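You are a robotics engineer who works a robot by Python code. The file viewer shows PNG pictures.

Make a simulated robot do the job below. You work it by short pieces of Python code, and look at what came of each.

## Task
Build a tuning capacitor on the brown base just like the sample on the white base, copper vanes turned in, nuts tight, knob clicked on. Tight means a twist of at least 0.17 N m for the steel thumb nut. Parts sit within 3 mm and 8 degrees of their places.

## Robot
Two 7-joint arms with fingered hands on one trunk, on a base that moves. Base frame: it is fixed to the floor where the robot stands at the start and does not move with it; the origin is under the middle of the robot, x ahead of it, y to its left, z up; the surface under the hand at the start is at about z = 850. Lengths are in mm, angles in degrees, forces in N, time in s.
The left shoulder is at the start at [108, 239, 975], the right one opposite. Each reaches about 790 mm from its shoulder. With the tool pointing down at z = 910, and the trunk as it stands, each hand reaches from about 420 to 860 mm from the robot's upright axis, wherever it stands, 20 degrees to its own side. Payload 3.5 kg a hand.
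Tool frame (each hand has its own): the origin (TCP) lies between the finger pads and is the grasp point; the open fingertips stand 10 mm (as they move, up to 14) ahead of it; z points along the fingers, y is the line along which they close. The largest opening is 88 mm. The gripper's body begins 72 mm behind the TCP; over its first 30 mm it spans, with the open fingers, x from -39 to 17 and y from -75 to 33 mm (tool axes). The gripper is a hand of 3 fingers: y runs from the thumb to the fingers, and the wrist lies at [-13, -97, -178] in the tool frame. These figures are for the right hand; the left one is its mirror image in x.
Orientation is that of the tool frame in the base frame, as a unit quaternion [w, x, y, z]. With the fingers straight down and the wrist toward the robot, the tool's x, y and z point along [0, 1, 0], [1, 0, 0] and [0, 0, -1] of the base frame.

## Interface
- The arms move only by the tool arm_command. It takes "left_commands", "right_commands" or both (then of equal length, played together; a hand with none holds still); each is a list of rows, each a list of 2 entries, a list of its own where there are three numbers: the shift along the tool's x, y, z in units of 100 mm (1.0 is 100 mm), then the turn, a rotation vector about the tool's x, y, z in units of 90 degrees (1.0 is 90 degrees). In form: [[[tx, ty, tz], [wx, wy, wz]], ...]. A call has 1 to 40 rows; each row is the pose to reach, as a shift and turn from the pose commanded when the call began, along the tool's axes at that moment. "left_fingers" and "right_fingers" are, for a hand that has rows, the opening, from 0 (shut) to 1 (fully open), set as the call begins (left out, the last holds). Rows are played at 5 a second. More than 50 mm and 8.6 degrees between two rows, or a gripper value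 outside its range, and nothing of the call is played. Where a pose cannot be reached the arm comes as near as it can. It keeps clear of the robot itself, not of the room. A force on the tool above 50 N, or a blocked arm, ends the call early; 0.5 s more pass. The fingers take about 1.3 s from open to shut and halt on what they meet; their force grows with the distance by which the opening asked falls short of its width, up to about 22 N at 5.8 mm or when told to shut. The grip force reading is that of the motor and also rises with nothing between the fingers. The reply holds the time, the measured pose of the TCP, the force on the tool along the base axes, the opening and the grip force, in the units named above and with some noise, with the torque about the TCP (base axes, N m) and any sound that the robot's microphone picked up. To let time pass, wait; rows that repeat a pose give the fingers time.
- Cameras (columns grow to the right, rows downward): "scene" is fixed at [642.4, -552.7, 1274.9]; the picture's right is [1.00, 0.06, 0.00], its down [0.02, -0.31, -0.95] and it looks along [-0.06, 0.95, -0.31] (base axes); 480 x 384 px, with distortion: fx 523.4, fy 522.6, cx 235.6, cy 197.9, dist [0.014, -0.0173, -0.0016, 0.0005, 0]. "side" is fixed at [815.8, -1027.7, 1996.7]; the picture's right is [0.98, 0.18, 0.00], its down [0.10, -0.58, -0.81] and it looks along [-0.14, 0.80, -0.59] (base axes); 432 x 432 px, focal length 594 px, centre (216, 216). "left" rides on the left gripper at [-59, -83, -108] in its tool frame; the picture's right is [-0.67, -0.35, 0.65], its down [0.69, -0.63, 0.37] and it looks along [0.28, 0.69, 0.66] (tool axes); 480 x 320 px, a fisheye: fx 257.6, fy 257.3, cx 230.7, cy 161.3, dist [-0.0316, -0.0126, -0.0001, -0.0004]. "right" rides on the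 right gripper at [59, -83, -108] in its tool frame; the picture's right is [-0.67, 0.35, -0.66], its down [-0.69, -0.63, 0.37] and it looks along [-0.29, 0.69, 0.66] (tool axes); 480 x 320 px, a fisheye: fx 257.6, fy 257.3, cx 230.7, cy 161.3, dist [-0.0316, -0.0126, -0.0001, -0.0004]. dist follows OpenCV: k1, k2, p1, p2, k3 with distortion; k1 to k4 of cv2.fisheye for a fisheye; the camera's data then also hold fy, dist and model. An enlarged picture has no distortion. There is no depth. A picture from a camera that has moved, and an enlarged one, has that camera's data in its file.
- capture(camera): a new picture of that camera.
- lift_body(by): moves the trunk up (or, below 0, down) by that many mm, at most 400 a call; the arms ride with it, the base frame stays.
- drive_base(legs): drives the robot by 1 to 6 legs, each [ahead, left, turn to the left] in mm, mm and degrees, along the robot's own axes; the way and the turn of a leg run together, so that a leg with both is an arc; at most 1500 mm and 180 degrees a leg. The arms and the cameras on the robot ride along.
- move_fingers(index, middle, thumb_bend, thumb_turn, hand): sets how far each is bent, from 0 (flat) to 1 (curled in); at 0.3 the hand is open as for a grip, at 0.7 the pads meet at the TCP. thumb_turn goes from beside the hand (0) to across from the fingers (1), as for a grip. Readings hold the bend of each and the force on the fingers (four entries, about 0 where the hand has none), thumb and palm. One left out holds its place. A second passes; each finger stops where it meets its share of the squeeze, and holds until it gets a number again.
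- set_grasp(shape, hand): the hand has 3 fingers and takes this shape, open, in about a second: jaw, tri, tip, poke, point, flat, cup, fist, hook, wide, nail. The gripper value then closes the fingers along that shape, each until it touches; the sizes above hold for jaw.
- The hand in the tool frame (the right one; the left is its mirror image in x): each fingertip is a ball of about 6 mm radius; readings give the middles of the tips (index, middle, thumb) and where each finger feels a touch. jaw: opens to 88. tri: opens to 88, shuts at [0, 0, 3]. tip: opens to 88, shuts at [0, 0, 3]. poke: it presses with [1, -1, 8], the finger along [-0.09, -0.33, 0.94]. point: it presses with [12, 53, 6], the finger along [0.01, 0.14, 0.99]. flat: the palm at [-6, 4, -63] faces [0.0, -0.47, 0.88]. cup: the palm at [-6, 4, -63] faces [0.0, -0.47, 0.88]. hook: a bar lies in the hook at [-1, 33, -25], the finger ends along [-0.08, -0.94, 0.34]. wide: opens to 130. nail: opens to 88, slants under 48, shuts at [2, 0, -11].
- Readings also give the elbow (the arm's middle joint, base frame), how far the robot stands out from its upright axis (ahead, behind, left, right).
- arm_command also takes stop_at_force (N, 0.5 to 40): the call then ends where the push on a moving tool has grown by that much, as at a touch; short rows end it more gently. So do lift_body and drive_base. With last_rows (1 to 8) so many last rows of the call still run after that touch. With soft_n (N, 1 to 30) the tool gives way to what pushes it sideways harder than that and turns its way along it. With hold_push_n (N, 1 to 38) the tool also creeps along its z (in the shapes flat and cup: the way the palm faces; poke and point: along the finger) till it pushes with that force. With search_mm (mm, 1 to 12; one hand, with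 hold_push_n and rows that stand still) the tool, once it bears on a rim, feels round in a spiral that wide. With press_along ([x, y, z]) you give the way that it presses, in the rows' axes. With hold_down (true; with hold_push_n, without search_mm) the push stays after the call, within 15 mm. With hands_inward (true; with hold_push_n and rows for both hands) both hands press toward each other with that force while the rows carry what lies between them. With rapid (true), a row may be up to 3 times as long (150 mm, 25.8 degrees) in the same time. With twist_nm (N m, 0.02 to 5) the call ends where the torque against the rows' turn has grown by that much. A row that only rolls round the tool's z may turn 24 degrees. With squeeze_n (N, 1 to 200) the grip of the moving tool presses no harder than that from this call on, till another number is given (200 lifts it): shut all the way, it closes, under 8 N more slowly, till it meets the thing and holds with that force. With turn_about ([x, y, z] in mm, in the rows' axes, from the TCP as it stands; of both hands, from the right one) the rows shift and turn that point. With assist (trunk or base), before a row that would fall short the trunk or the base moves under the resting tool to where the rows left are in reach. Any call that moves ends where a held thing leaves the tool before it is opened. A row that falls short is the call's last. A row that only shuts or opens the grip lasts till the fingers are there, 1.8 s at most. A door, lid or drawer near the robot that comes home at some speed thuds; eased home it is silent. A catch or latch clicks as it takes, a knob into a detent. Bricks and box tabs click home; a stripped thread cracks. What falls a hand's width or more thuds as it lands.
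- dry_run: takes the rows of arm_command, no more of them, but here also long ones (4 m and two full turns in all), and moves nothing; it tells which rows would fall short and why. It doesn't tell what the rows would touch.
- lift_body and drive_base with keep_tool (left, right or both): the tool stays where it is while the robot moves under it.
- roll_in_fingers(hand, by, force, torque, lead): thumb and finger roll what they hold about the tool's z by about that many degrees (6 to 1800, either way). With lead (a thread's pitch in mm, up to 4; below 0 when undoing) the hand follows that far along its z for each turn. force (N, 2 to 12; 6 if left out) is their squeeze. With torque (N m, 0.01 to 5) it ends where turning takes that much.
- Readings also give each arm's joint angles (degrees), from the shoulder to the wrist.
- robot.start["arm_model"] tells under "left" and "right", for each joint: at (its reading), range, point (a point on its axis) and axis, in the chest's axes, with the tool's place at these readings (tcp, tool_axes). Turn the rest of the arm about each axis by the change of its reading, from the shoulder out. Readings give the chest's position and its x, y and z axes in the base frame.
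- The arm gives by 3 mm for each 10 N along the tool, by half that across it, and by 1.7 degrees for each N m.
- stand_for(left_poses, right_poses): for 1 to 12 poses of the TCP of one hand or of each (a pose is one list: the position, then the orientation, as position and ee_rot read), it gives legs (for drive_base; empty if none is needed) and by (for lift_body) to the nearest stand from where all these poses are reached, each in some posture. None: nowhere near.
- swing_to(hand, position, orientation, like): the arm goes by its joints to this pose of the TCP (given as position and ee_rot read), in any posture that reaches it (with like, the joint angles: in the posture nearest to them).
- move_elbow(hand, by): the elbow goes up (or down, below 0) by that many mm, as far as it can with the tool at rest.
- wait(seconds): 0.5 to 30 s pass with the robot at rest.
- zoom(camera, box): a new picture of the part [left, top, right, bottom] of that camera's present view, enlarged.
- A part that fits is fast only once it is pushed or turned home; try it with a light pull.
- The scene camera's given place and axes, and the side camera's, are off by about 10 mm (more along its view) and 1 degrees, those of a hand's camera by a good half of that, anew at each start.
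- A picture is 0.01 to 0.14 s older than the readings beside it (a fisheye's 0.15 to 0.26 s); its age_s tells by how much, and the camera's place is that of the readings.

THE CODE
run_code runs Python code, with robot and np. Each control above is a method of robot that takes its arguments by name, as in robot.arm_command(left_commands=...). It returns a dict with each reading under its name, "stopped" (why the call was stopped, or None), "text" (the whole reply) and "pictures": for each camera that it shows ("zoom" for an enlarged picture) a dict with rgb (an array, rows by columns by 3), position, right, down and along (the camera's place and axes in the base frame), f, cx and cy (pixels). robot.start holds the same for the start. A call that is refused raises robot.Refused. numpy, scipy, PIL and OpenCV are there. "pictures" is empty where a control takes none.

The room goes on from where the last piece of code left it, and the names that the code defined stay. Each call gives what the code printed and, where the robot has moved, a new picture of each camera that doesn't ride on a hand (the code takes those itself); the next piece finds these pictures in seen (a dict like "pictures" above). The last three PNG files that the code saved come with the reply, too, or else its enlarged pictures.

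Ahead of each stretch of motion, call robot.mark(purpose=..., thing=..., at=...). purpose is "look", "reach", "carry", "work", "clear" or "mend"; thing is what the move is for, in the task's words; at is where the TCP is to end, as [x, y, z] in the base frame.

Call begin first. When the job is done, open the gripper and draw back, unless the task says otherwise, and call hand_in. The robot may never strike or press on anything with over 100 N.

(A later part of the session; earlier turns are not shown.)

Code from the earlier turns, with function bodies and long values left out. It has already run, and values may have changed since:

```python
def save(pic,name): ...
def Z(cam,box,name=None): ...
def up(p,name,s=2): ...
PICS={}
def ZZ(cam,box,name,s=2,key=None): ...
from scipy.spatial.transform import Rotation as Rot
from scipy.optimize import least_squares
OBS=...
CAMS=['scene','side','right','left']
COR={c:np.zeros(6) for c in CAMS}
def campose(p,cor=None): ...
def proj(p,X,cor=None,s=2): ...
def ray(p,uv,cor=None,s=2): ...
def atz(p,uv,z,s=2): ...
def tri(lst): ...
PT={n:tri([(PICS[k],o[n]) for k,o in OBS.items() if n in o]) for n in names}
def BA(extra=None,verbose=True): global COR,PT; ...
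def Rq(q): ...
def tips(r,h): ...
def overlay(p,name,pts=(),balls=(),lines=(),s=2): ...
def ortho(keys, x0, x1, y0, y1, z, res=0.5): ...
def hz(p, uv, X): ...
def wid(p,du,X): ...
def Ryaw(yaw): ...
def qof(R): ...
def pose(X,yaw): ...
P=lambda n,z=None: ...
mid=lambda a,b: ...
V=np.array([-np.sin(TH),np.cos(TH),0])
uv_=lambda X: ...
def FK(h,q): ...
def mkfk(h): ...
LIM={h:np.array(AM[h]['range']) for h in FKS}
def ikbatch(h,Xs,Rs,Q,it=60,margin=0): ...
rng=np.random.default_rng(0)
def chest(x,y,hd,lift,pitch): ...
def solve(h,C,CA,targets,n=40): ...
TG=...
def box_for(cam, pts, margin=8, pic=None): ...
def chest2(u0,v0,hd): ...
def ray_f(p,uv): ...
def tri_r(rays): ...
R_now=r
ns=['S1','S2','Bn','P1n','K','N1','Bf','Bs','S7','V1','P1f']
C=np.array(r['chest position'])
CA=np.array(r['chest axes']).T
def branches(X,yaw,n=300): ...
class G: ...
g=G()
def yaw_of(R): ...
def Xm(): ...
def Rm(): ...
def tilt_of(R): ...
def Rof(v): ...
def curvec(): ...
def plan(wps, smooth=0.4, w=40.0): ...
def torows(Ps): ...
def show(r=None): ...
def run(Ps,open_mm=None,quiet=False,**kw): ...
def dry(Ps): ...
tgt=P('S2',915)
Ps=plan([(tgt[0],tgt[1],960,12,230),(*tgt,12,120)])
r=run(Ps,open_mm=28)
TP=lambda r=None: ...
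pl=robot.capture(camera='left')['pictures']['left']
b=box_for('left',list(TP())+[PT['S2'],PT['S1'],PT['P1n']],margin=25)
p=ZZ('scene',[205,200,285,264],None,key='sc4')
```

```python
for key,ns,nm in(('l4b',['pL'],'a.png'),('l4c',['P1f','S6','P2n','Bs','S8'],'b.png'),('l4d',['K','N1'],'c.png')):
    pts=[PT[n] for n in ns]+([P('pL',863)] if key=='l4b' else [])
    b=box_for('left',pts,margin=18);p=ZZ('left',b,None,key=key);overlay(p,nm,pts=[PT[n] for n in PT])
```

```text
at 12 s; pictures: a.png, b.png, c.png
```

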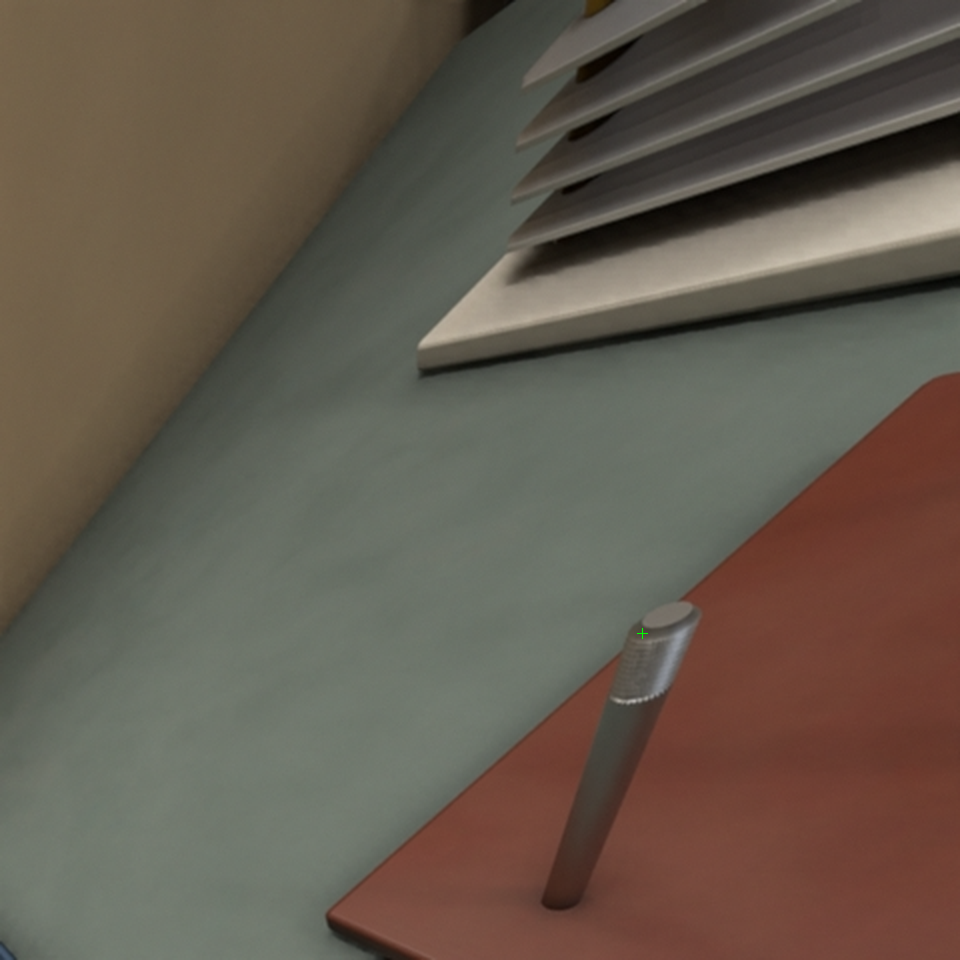

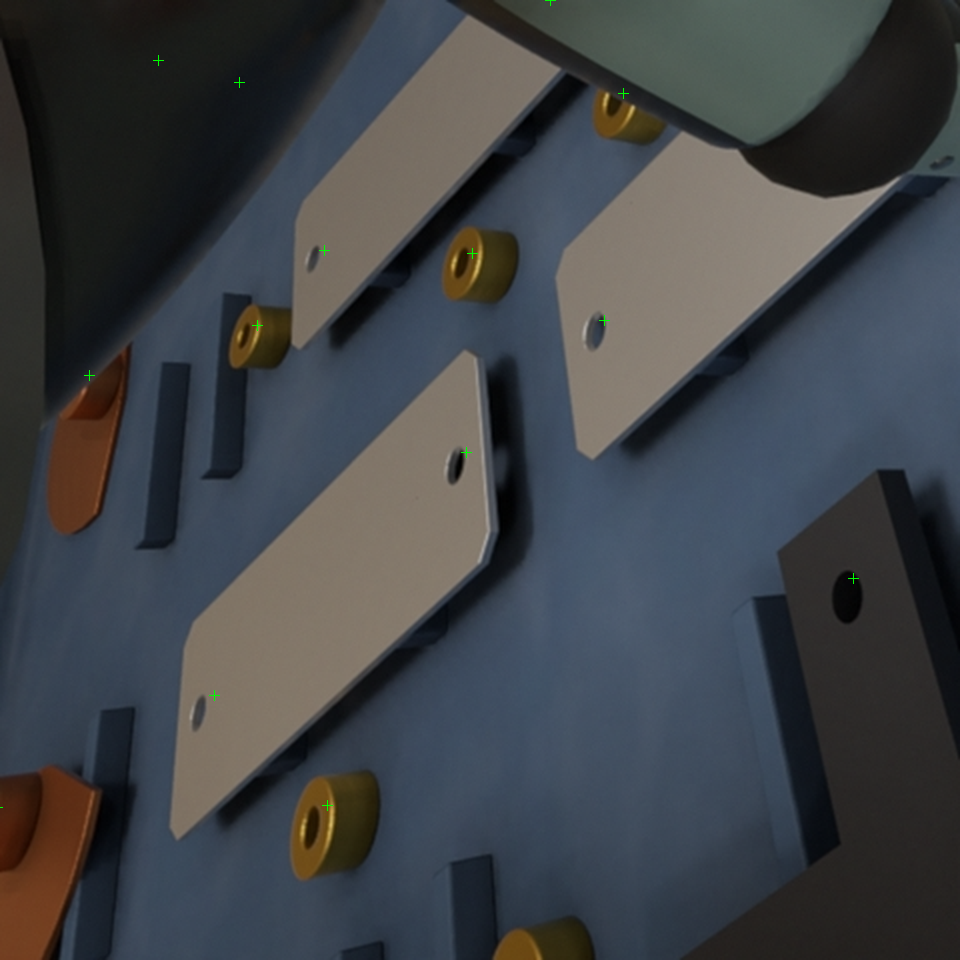

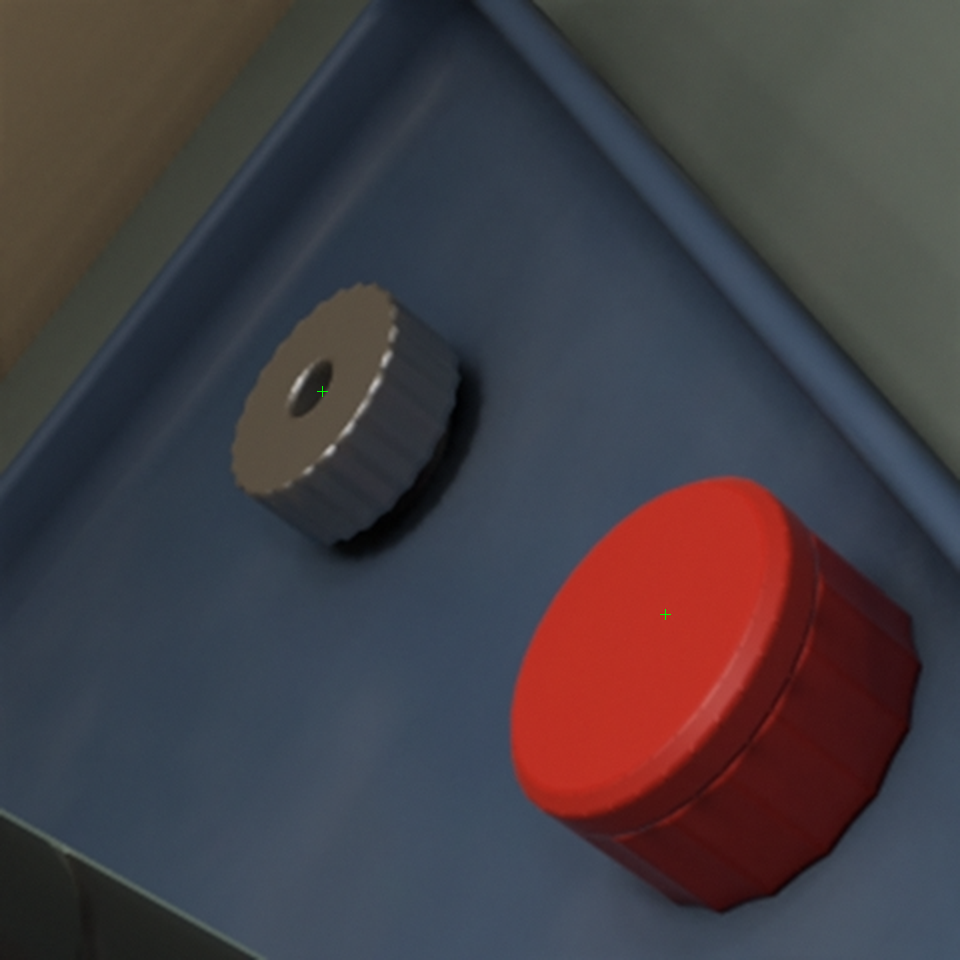

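```python
OBS['l4']=dict(S2=(595,406),S1=(703,755))
OBS['l4b']=dict(pL=(668,615))
OBS['l4c']=dict(P1f=(594,331),S6=(460,264),P2n=(455,466),Bs=(847,597),S8=(244,336),P3f=(313,259),P2f=(198,713),S5=(311,826))
OBS['l4d']=dict(N1=(310,388))
TIPOBS={'l4':{0:(316,147),1:(240,232)},'sc4':{2:(301,373),0:(569,371),1:(549,347)}}
PERT={}
def pkey(p): return (p['cam'],)+tuple(np.round(p['position'],1))
def campose(p,cor=None):
    cc=(COR if cor is None else cor);c=cc[p['cam']]
    if p['cam'] in('left','right'): c=c+cc.get(pkey(p),0)
    if '_R' not in p:
        R=np.array([p['right'],p['down'],p['along']]).T;U_,_,Vt=np.linalg.svd(R);p['_R']=U_@Vt
    R=p['_R']
    return np.array(p['position'])+R@c[:3], R@Rot.from_rotvec(np.radians(c[3:])).as_matrix()
from scipy.sparse import lil_matrix
def BA(verbose=True):
    global COR
    names=sorted({n for o in OBS.values() for n in o})
    for n in names:
        if n not in PT: PT[n]=tri([(PICS[k],o[n]) for k,o in OBS.items() if n in o])
    keys=CAMS+sorted({pkey(PICS[k]) for k in OBS if PICS[k]['cam'] in('left','right')});nk=6*len(keys)
    def un(x): return {c:x[6*i:6*i+6] for i,c in enumerate(keys)},{n:x[nk+3*i:nk+3+3*i] for i,n in enumerate(names)}
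    def res(x):
        cor,pt=un(x);r=[]
        for k,o in OBS.items():
            ns=list(o);sg=1.0 if PICS[k]['cam'] in('scene','side') else 1.5
            r+=list(((proj(PICS[k],np.array([pt[n] for n in ns]),cor)-np.array([o[n] for n in ns]))/sg).ravel())
        for k,o in TIPOBS.items():
            p=PICS[k];T_=tips(p['r'],'left')
            for i,uv in o.items():
                oo,dd=ray(p,uv,cor);e=T_[i]-oo;r+=list((e-dd*(e@dd))/0.8)
        for c in keys:
            if c in CAMS:
                s=(1 if c in('scene','side') else 0.55);r+=list(cor[c][:3]/(np.array([8,8,20])*s))+list(cor[c][3:]/(0.7*s))
            else: r+=list(cor[c][:3]/0.5)+list(cor[c][3:]/0.08)
        S=[pt['S%d'%i][2] for i in range(1,11)];r+=list((np.array(S)-np.mean(S))/0.1)
        S=[pt['P%d%s'%(i,e)][2] for i in range(1,5) for e in 'fn'];r+=list((np.array(S)-np.mean(S))/0.1)
        r+=[(pt['pL'][2]-pt['pR'][2])/0.1,(pt['snL'][2]-pt['snR'][2])/0.2]
        return np.array(r)
    x0=np.concatenate([COR.get(c,np.zeros(6)) for c in keys]+[PT[n] for n in names])
    s=least_squares(res,x0,loss='soft_l1',f_scale=2,x_scale='jac',max_nfev=30)
    COR,pt=un(s.x);PT.update(pt)
    if verbose:
        print('cost',s.cost,len(s.fun))
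        for c in keys: print(c if c in CAMS else np.array(c[1:]),COR[c])
        for k,o in OBS.items():
            e={n:np.round(proj(PICS[k],PT[n])-o[n],1) for n in o}
            big={n:v for n,v in e.items() if np.hypot(*v)>2.5}
            if big: print(k,big)
BA()
for n in ('pL','pR','sh','S1','S2','S10','P1n'): print(n,PT[n])
print(np.linalg.norm(PT['pL']-PT['pR']))
overlay(PICS['l4'],'b.png',pts=[PT[n] for n in PT],balls=[(t,6) for t in TP()])
overlay(PICS['sc4'],'c.png',pts=[PT[n] for n in PT],balls=[(t,6) for t in TP()])
```

```text
cost 43.322440880598336 415
scene [10.07 -1.15 30.04  0.06  0.26  0.05]
side [-5.06  0.77 -3.26 -0.31 -0.08  0.23]
right [-0.02 -4.46  7.64  0.66  0.08  0.24]
left [-0.61  6.2  -5.02  0.35 -0.39 -0.03]
[ 255.3  389.  1501. ] [-0.02  0.17  0.05 -0.06 -0.03  0.01]
[ 256.1  388.9 1211.1] [-0.25 -0.   -0.78  0.03  0.01 -0.09]
[ 521.3  420.4 1502.8] [-0.03  0.63  0.22 -0.05 -0.    0.16]
[ 536.5  303.9 1024.9] [ 0.3  -0.81  0.35  0.11  0.   -0.05]
[ 346.5  104.4 1280.1] [ 0.07 -0.12  0.09  0.01  0.03  0.04]
[ 347.6  105.3 1569.2] [-0.07  0.07 -0.07  0.02 -0.03 -0.03]
pL [594.22 227.87 936.3 ]
pR [620.3  123.45 936.27]
sh [573.37 167.2  938.24]
S1 [565.6  378.94 865.84]
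S2 [606.84 376.69 865.86]
S10 [816.42 720.08 865.86]
P1n [638.4  426.46 866.86]
107.6188200342515
at 12 s; pictures: b.png, c.png
```

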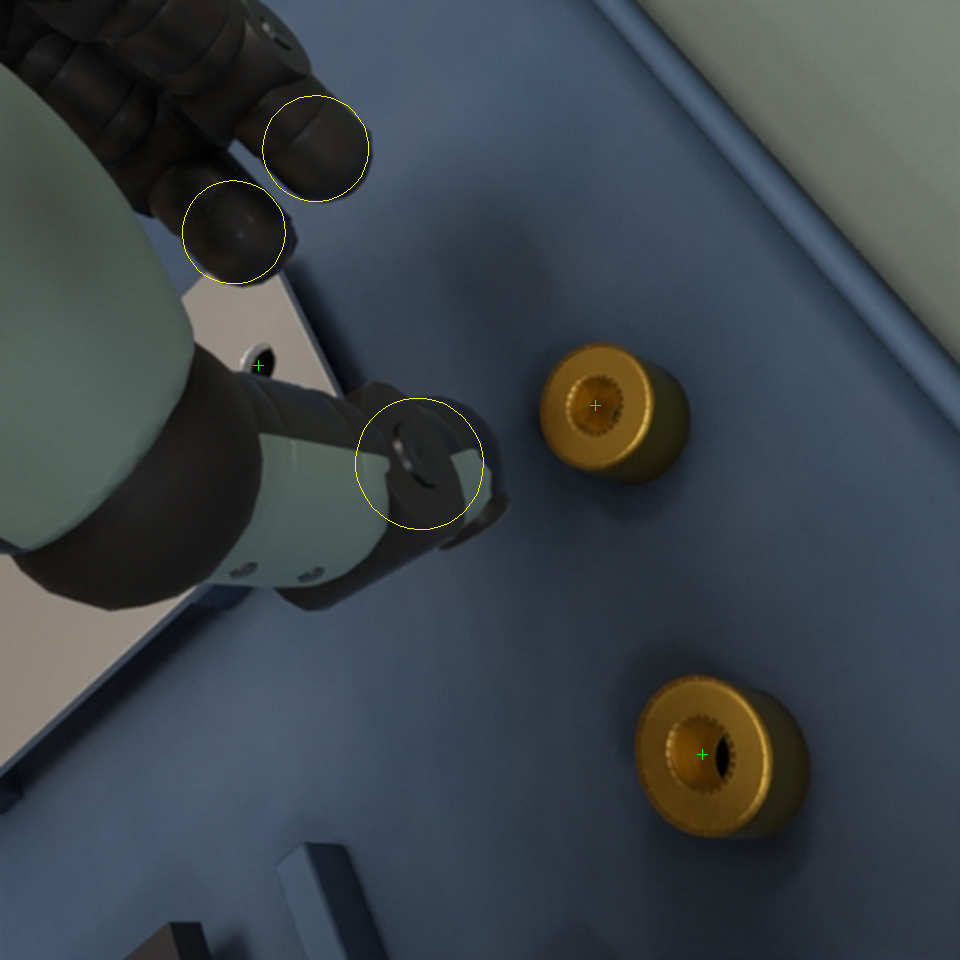

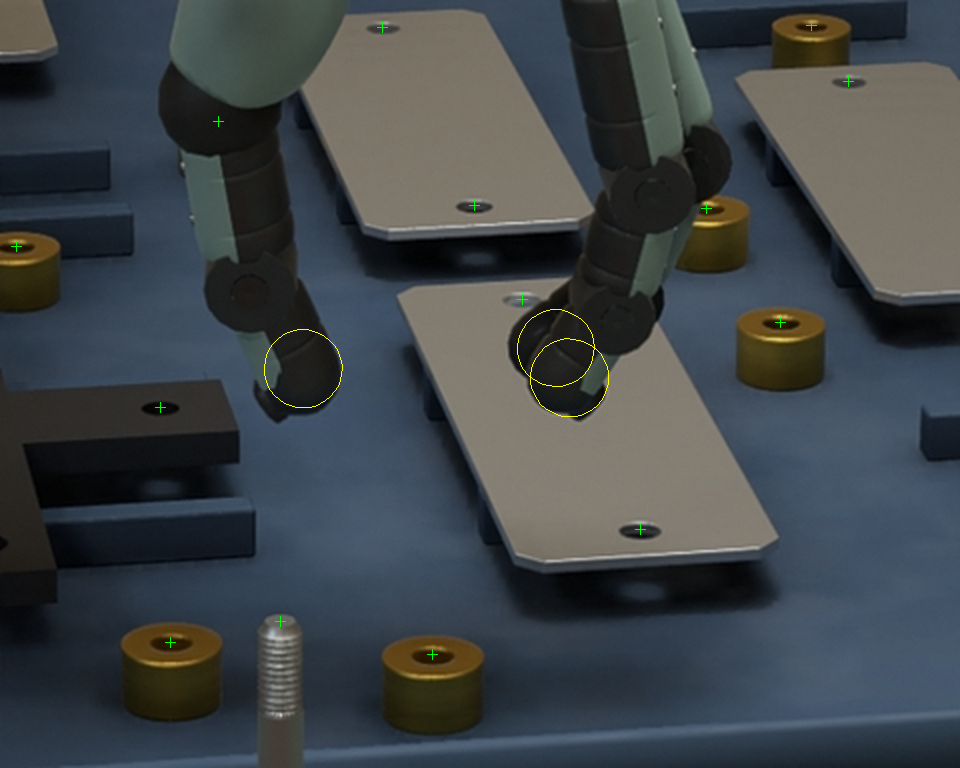

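```python
def tcp_for(Xobj,off,yaw):
    # TCP place so that the point off (tool x,y,z) lies at Xobj
    return np.array(Xobj)-Ryaw(yaw)@np.array(off,float)
def hold(n=1): return np.repeat([curvec()],n,0)
tgt=tcp_for(P('S2',867.2),(1.8,0.7,0),12)
robot.mark(purpose='reach',thing='first brass spacer',at=list(tgt))
run(plan([(tgt[0],tgt[1],895,12,100),(*tgt,12,60)]))
p=ZZ('scene',[205,220,285,284],None);overlay(p,'a.png',balls=[(t,6) for t in TP()])
HB=[205,150,305,250]
p=ZZ('left',HB,None);overlay(p,'b.png',pts=[PT['S2']],balls=[(t,6) for t in TP()])
```

```text
t 13.2 X [606.0, 375.1, 866.8] yaw 12.02 tilt [-0.16 -0.02] F [0.1, 0.2, 0.0] w 27.4 gf 0.0 stop None
   tips [[-5.5, 19.9, 3.4], [9.1, 20.4, 4.1], [-0.2, -20.8, 1.6]] ff [0.0, 0.1, 0.1, 0.0, 0.0, 0.1] q [   0.   54.  -26.  112.   43. -106.  132.] el v,z 531 1100 {"left joints allow a turn about the tool's z of": [80.0, -130.0]}
   err [-0.52  0.32 -0.4 ]
at 13 s; pictures: scene, side, a.png, b.png
```

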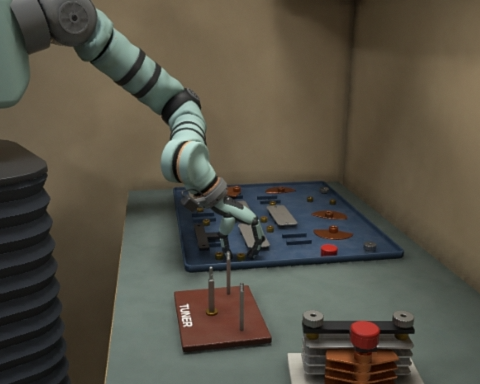

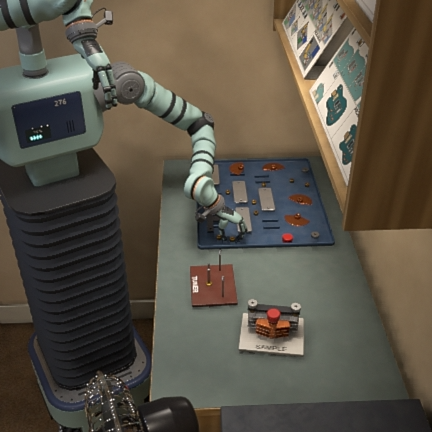

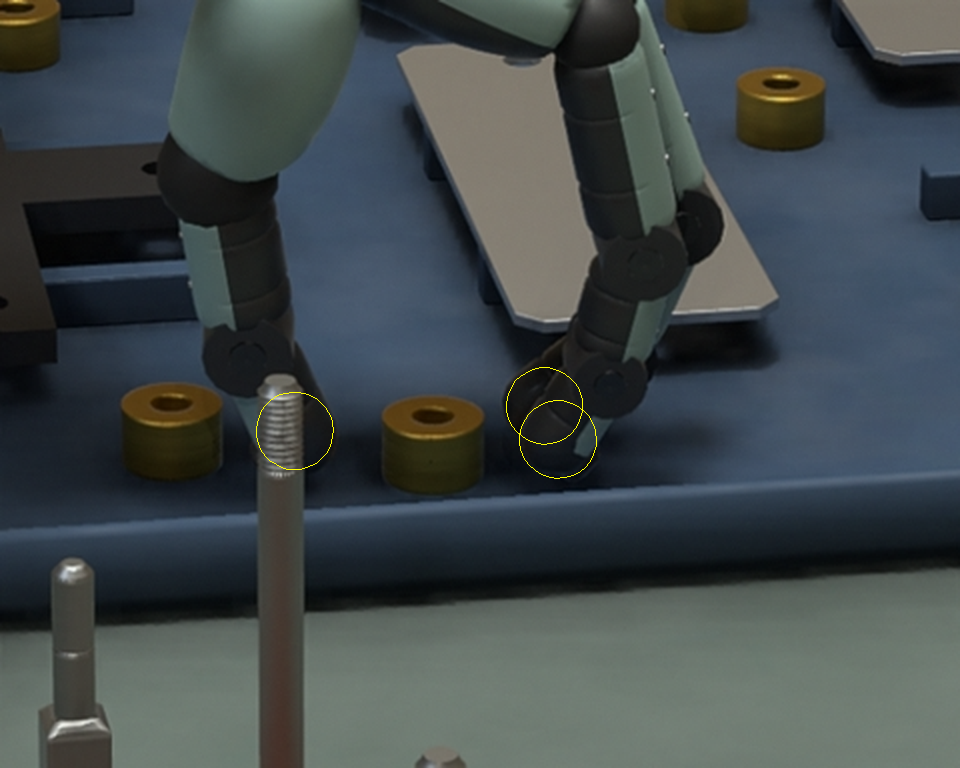

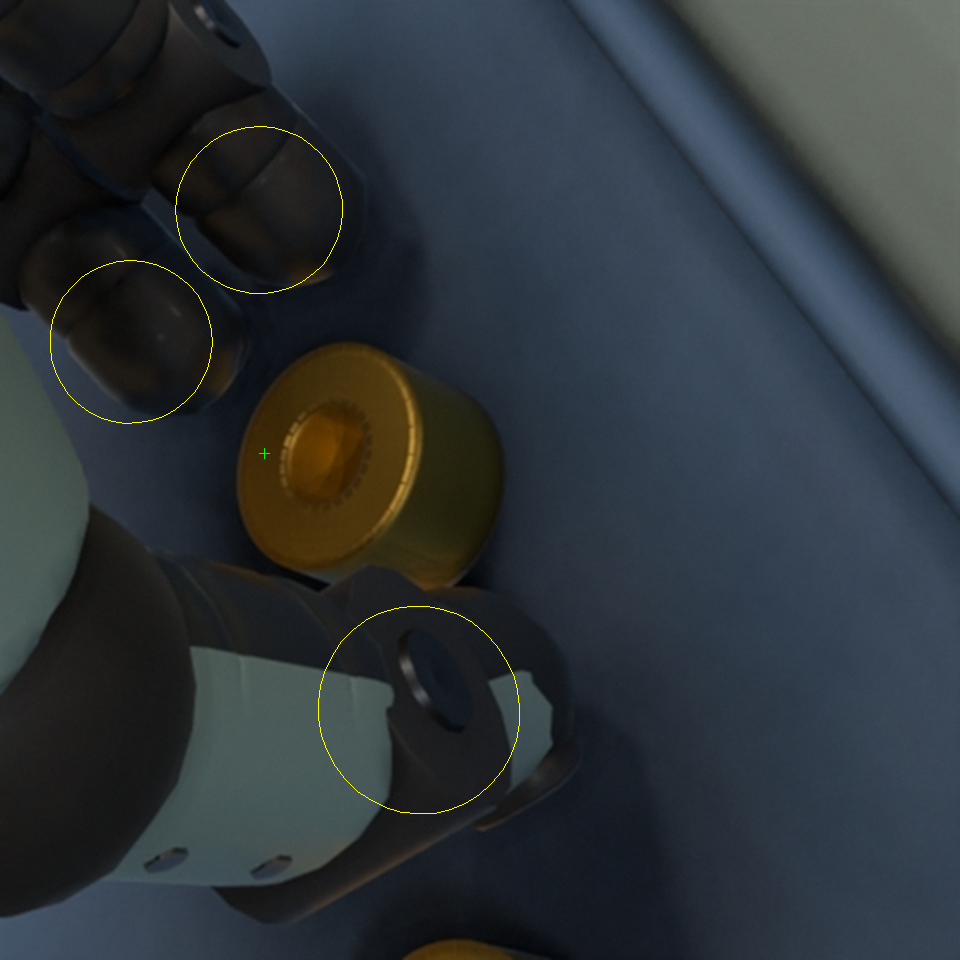

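```python
print(p['position'],(p['position']-Xm())@Rm(),p['age_s'])
p=ZZ('left',HB,None);overlay(p,'b.png',pts=[PT['S2']],balls=[(t,6) for t in TP()])
print(p['position'],(p['position']-Xm())@Rm(),p['age_s'], np.array([p['right'],p['down'],p['along']])@Rm())
p=ZZ('scene',[205,220,285,284],None);overlay(p,'a.png',balls=[(t,6) for t in TP()])
print(robot.dry_run(left_commands=[[[0,0,0],[0,0,0]]])['text'],TP())
```

```text
[537.2 299.  973.8] [ -60.41  -83.17 -106.81] 0.249
[537.2 299.  973.8] [ -60.41  -83.17 -106.81] 0.249 [[-0.67 -0.35  0.66]
 [ 0.69 -0.63  0.36]
 [ 0.29  0.69  0.66]]
every row is in reach
left fingertips at the last pose, as now bent (base frame): [[626.0, 374.0, 863.0], [624.0, 387.0, 862.0], [585.0, 370.0, 864.0]] [[626.61 373.85 863.41]
 [624.06 388.24 862.67]
 [585.7  370.57 865.21]]
at 13 s; pictures: scene, side, b.png, a.png
```

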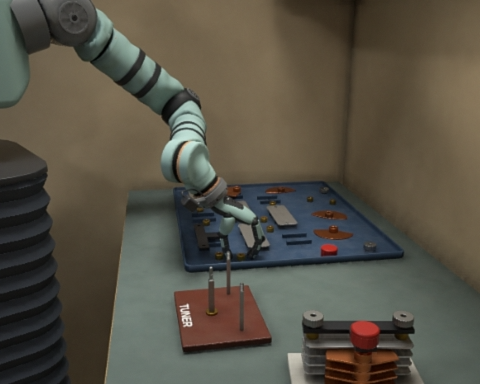

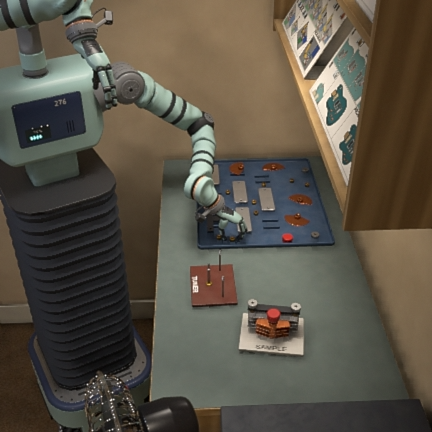

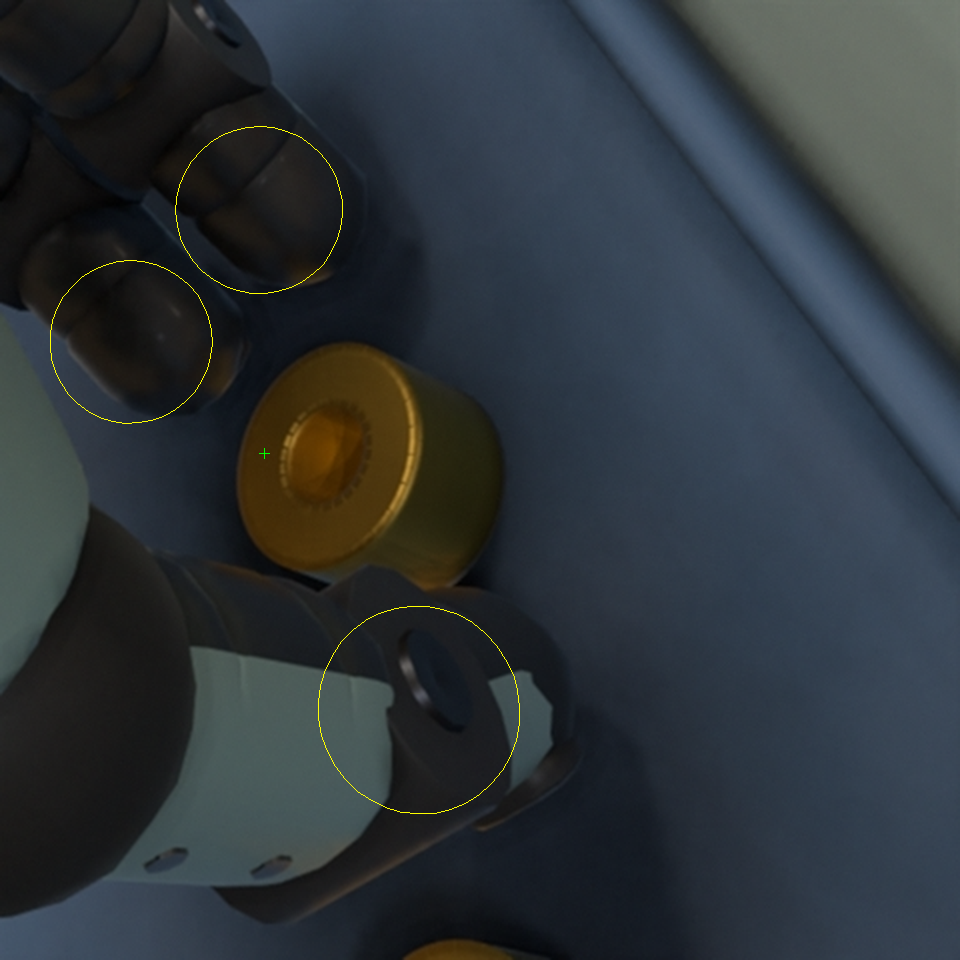

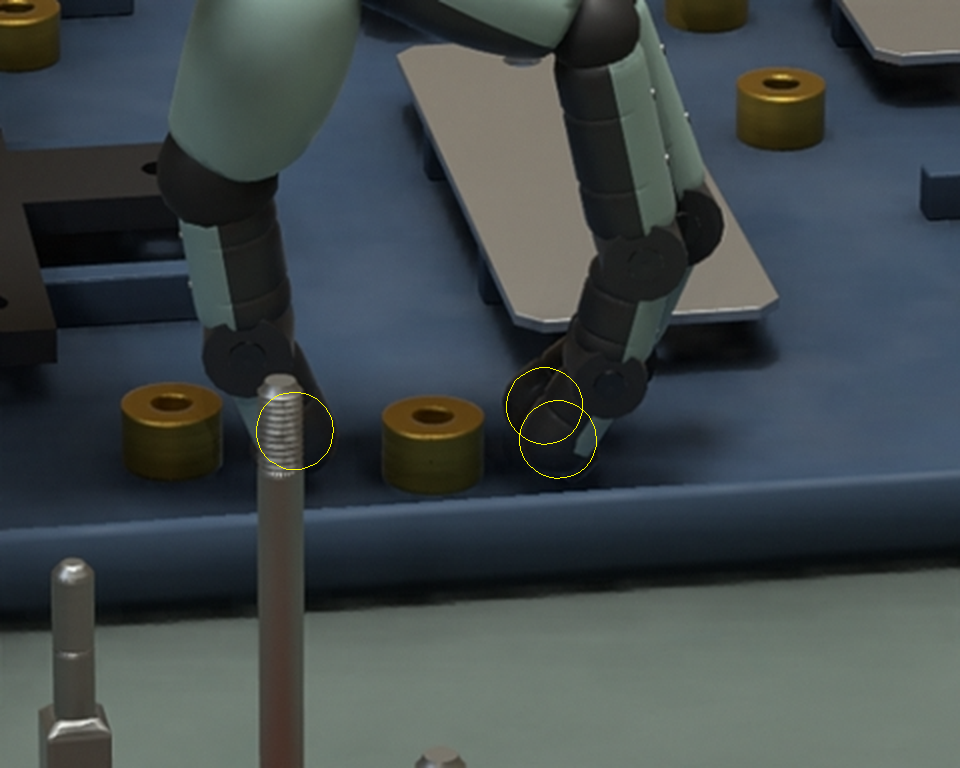

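```python
# nominal mount of the left camera in the tool frame
def relax(p,r): return np.array([p['right'],p['down'],p['along']])@Rq(r['left_ee_rot'])
Ms=[relax(robot.start['pictures']['left'],robot.start),relax(PICS['l3'],R_now),relax(PICS['l4'],PICS['l4']['r']),relax(p_:=robot.capture(camera='left')['pictures']['left'],g.r)]
MN=Rot.from_matrix(np.array([m.T for m in Ms])).mean().as_matrix();print(MN.T.round(4),[np.degrees(Rot.from_matrix(MN.T@m.T).as_rotvec()) for m in Ms])
MP=np.array([-59.,-83.3,-108.3])
def intool(p):
    q={k:v for k,v in p.items() if k!='_R'};q.update(position=MP,right=MN[:,0],down=MN[:,1],along=MN[:,2]);return q
ph=ZZ('left',HB,None);pt=intool(ph)
overlay(pt,'b.png',balls=[(t,6) for t in g.r['left_fingertips']])
for z in (0,1,2,3,4): print(atz(pt,(327,455),z))
o,dd=ray(pt,(327,455));print(o,dd)
robot.mark(purpose='reach',thing='first brass spacer',at=list(Xm()))
run(hold(1),open_mm=0,squeeze_n=10)
p=ZZ('scene',[205,220,285,284],'a.png');ph=ZZ('left',HB,None);overlay(intool(ph),'c.png',balls=[(t,6) for t in g.r['left_fingertips']])
print(g.r['text'])
```

```text
[[-0.67 -0.35  0.66]
 [ 0.69 -0.63  0.36]
 [ 0.29  0.69  0.66]] [array([-0.04,  0.04,  0.09]), array([ 0.1 , -0.04, -0.13]), array([-0.05,  0.04, -0.  ]), array([-0.02, -0.04,  0.04])]
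[-1.16 -2.33  0.  ]
[-0.66 -1.53  1.  ]
[-0.17 -0.72  2.  ]
[0.33 0.08 3.  ]
[0.83 0.88 4.  ]
[ -55.78  -90.48 -109.76] [0.36 0.58 0.73]
t 14.5 X [606.0, 375.1, 867.1] yaw 12.02 tilt [-0.16 -0.02] F [-0.1, 0.4, 0.4] w 8.0 gf 6.8 stop None
   tips [[-4.5, 9.7, 3.0], [9.1, 8.7, 3.5], [-0.9, -13.0, 1.4]] ff [3.0, 2.6, 0.0, 0.1, 6.2, 0.1] q [   0.   54.  -26.  112.   43. -106.  132.] el v,z 532 1103 {'left_mean force': [0.12, -0.01, 0.28], 'left_touch': [[-5.1, 4.9, 3.6], [7.6, 4.8, 3.8], [-0.7, -7.6, 3.1]], 'right_mean force': [-0.11, 0.15, -0.2], "left joints allow a turn about the tool's z of": [80.0, -130.0]}
   err [0.  0.  0.3]
time_s: 14.5
left_position: [606.0, 375.1, 867.1]
left_ee_rot: [0.001, 0.629, 0.777, -0.001]
left_force: [-0.1, 0.4, 0.4]
left_mean force: [0.12, -0.01, 0.28]
left_ft_torque: [0.01, -0.01, -0.03]
left_width: 8.0
left_finger_force: 6.8
left_shape: jaw
left_bend: [0.67, 0.67, 0.65, 1.0]
left_finger forces: [3.0, 2.6, 0.0, 0.1, 6.2, 0.1]
left_fingertips: [[-4.5, 9.7, 3.0], [9.1, 8.7, 3.5], [-0.9, -13.0, 1.4]]
left_touch: [[-5.1, 4.9, 3.6], [7.6, 4.8, 3.8], [-0.7, -7.6, 3.1]]
left_joint angles: [0.4, 53.9, -26.0, 111.9, 43.1, -106.2, 132.4]
left_elbow: [454.1, 644.9, 1102.9]
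right_position: [371.8, 69.5, 1461.3]
right_ee_rot: [0.0, 0.941, 0.339, 0.0]
right_force: [0.3, 0.2, -1.6]
right_mean force: [-0.11, 0.15, -0.2]
right_ft_torque: [0.03, 0.03, 0.01]
right_width: 87.5
right_finger_force: 0.1
right_shape: jaw
right_bend: [0.3, 0.3, 0.3, 0.97]
right_finger forces: [0.0, 0.0, 0.0, 0.0, 0.0, 0.0]
right_fingertips: [[5.3, 49.9, 2.3], [-9.3, 49.2, 2.7], [0.0, -49.7, 0.8]]
right_joint angles: [145.2, 34.6, -94.1, 72.1, -99.6, 101.3, -145.7]
right_elbow: [24.5, 75.5, 1569.7]
left joints allow a turn about the tool's z of: [80.0, -130.0]
trunk travel left (down, up): [-363.0, 92.0]
robot x, y, heading: [62.7, 371.4, -50.2]
stands out: [493.0, 259.0, 556.0, 295.0]
chest position: [50.7, 389.3, 1289.6]
chest axes: [[0.638, -0.7697, -0.0246], [0.7699, 0.6382, -0.0015], [0.0168, -0.018, 0.9997]]
at 15 s; pictures: scene, side, b.png, a.png, c.png
```

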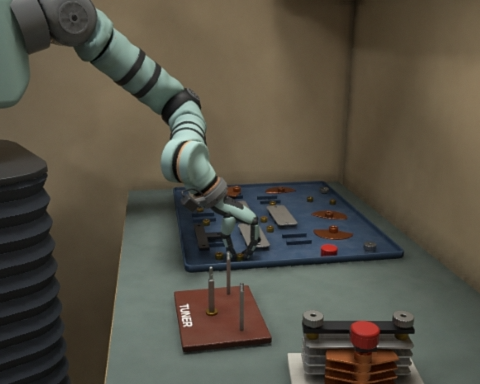

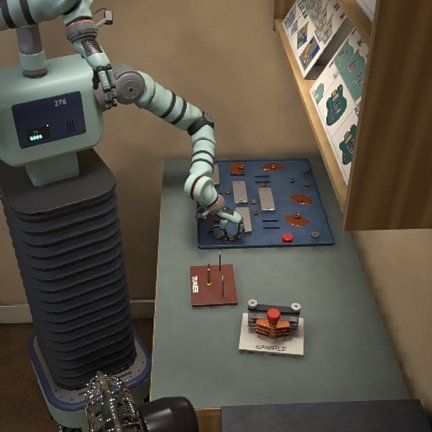

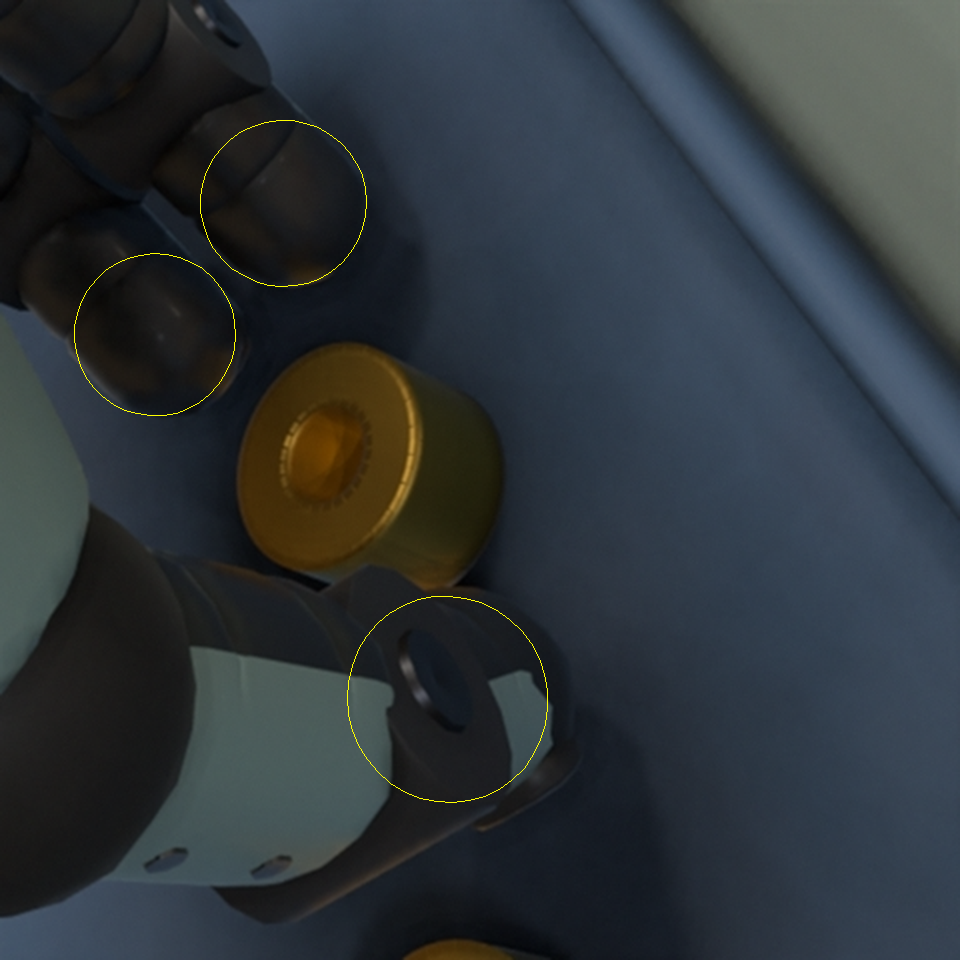

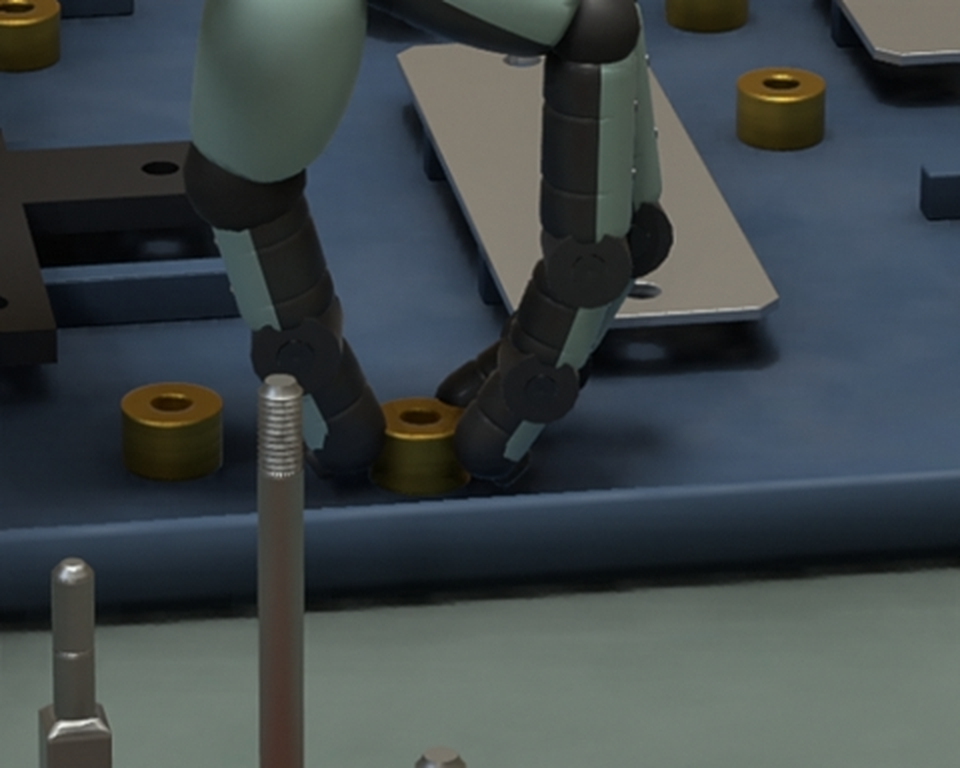

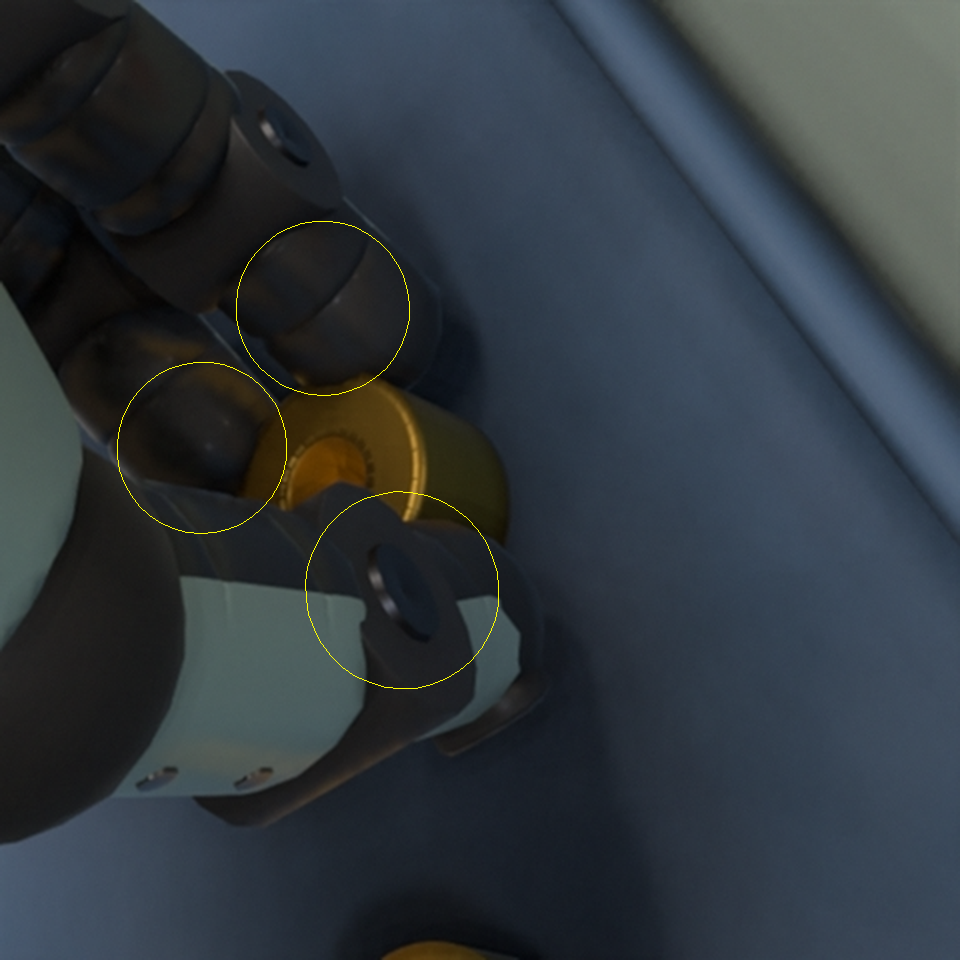

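```python
print(atz(intool(ph),(334,487),1.5))
off=np.array([0.3,-2.2,0])
tgt=tcp_for(P('pL',951.0),off,12)
robot.mark(purpose='carry',thing='first brass spacer',at=list(tgt))
X=Xm()
Ps=plan([(X[0],X[1],900,12,110),(X[0],X[1]-40,966,12,200),(tgt[0],tgt[1],966,12,200),(*tgt,12,60)])
Ps=np.vstack([Ps,Ps[-1:]])
run(Ps)
def sbox(cam,X,w):
    p=robot.start['pictures'][cam];p['cam']=cam;u,v=proj(p,X,s=1)
    h=w*0.8 if cam=='scene' else w
    return [int(round(u-w/2)),int(round(v-h/2)),int(round(u-w/2))+w,int(round(v-h/2))+int(h)]
psc=ZZ('scene',sbox('scene',P('pL',942),60),None);overlay(psc,'a.png',pts=[PT['pL']])
ph=ZZ('left',[205,150,325,270],None);overlay(ph,'b.png',pts=[PT['pL'],P('pL',863)])
psd=ZZ('side',sbox('side',P('pL',942),50),None);overlay(psd,'c.png',pts=[PT['pL']])
print((ph['position']-Xm())@Rm())
```

```text
[ 0.18 -3.45  1.5 ]
t 17.1 X [596.5, 227.5, 951.1] yaw 11.93 tilt [-0.16 -0.02] F [1.1, 0.7, 0.0] w 7.6 gf 7.3 stop None
   tips [[-4.5, 9.7, 3.0], [10.1, 7.9, 3.1], [0.1, -13.0, 2.2]] ff [3.9, 3.4, 0.1, 0.1, 6.8, 0.0] q [  25.   39.  -28.  106.   62. -140.  146.] el v,z 388 1080 {'left_touch': [[-3.7, 5.0, 3.2], [7.8, 4.6, 2.8], [-0.4, -7.2, 2.5]], "left joints allow a turn about the tool's z of": [340.0, -10.0]}
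   err [ 0.06 -0.53  0.1 ]
[ -59.17  -84.22 -108.21]
at 17 s; pictures: scene, side, a.png, b.png, c.png
```

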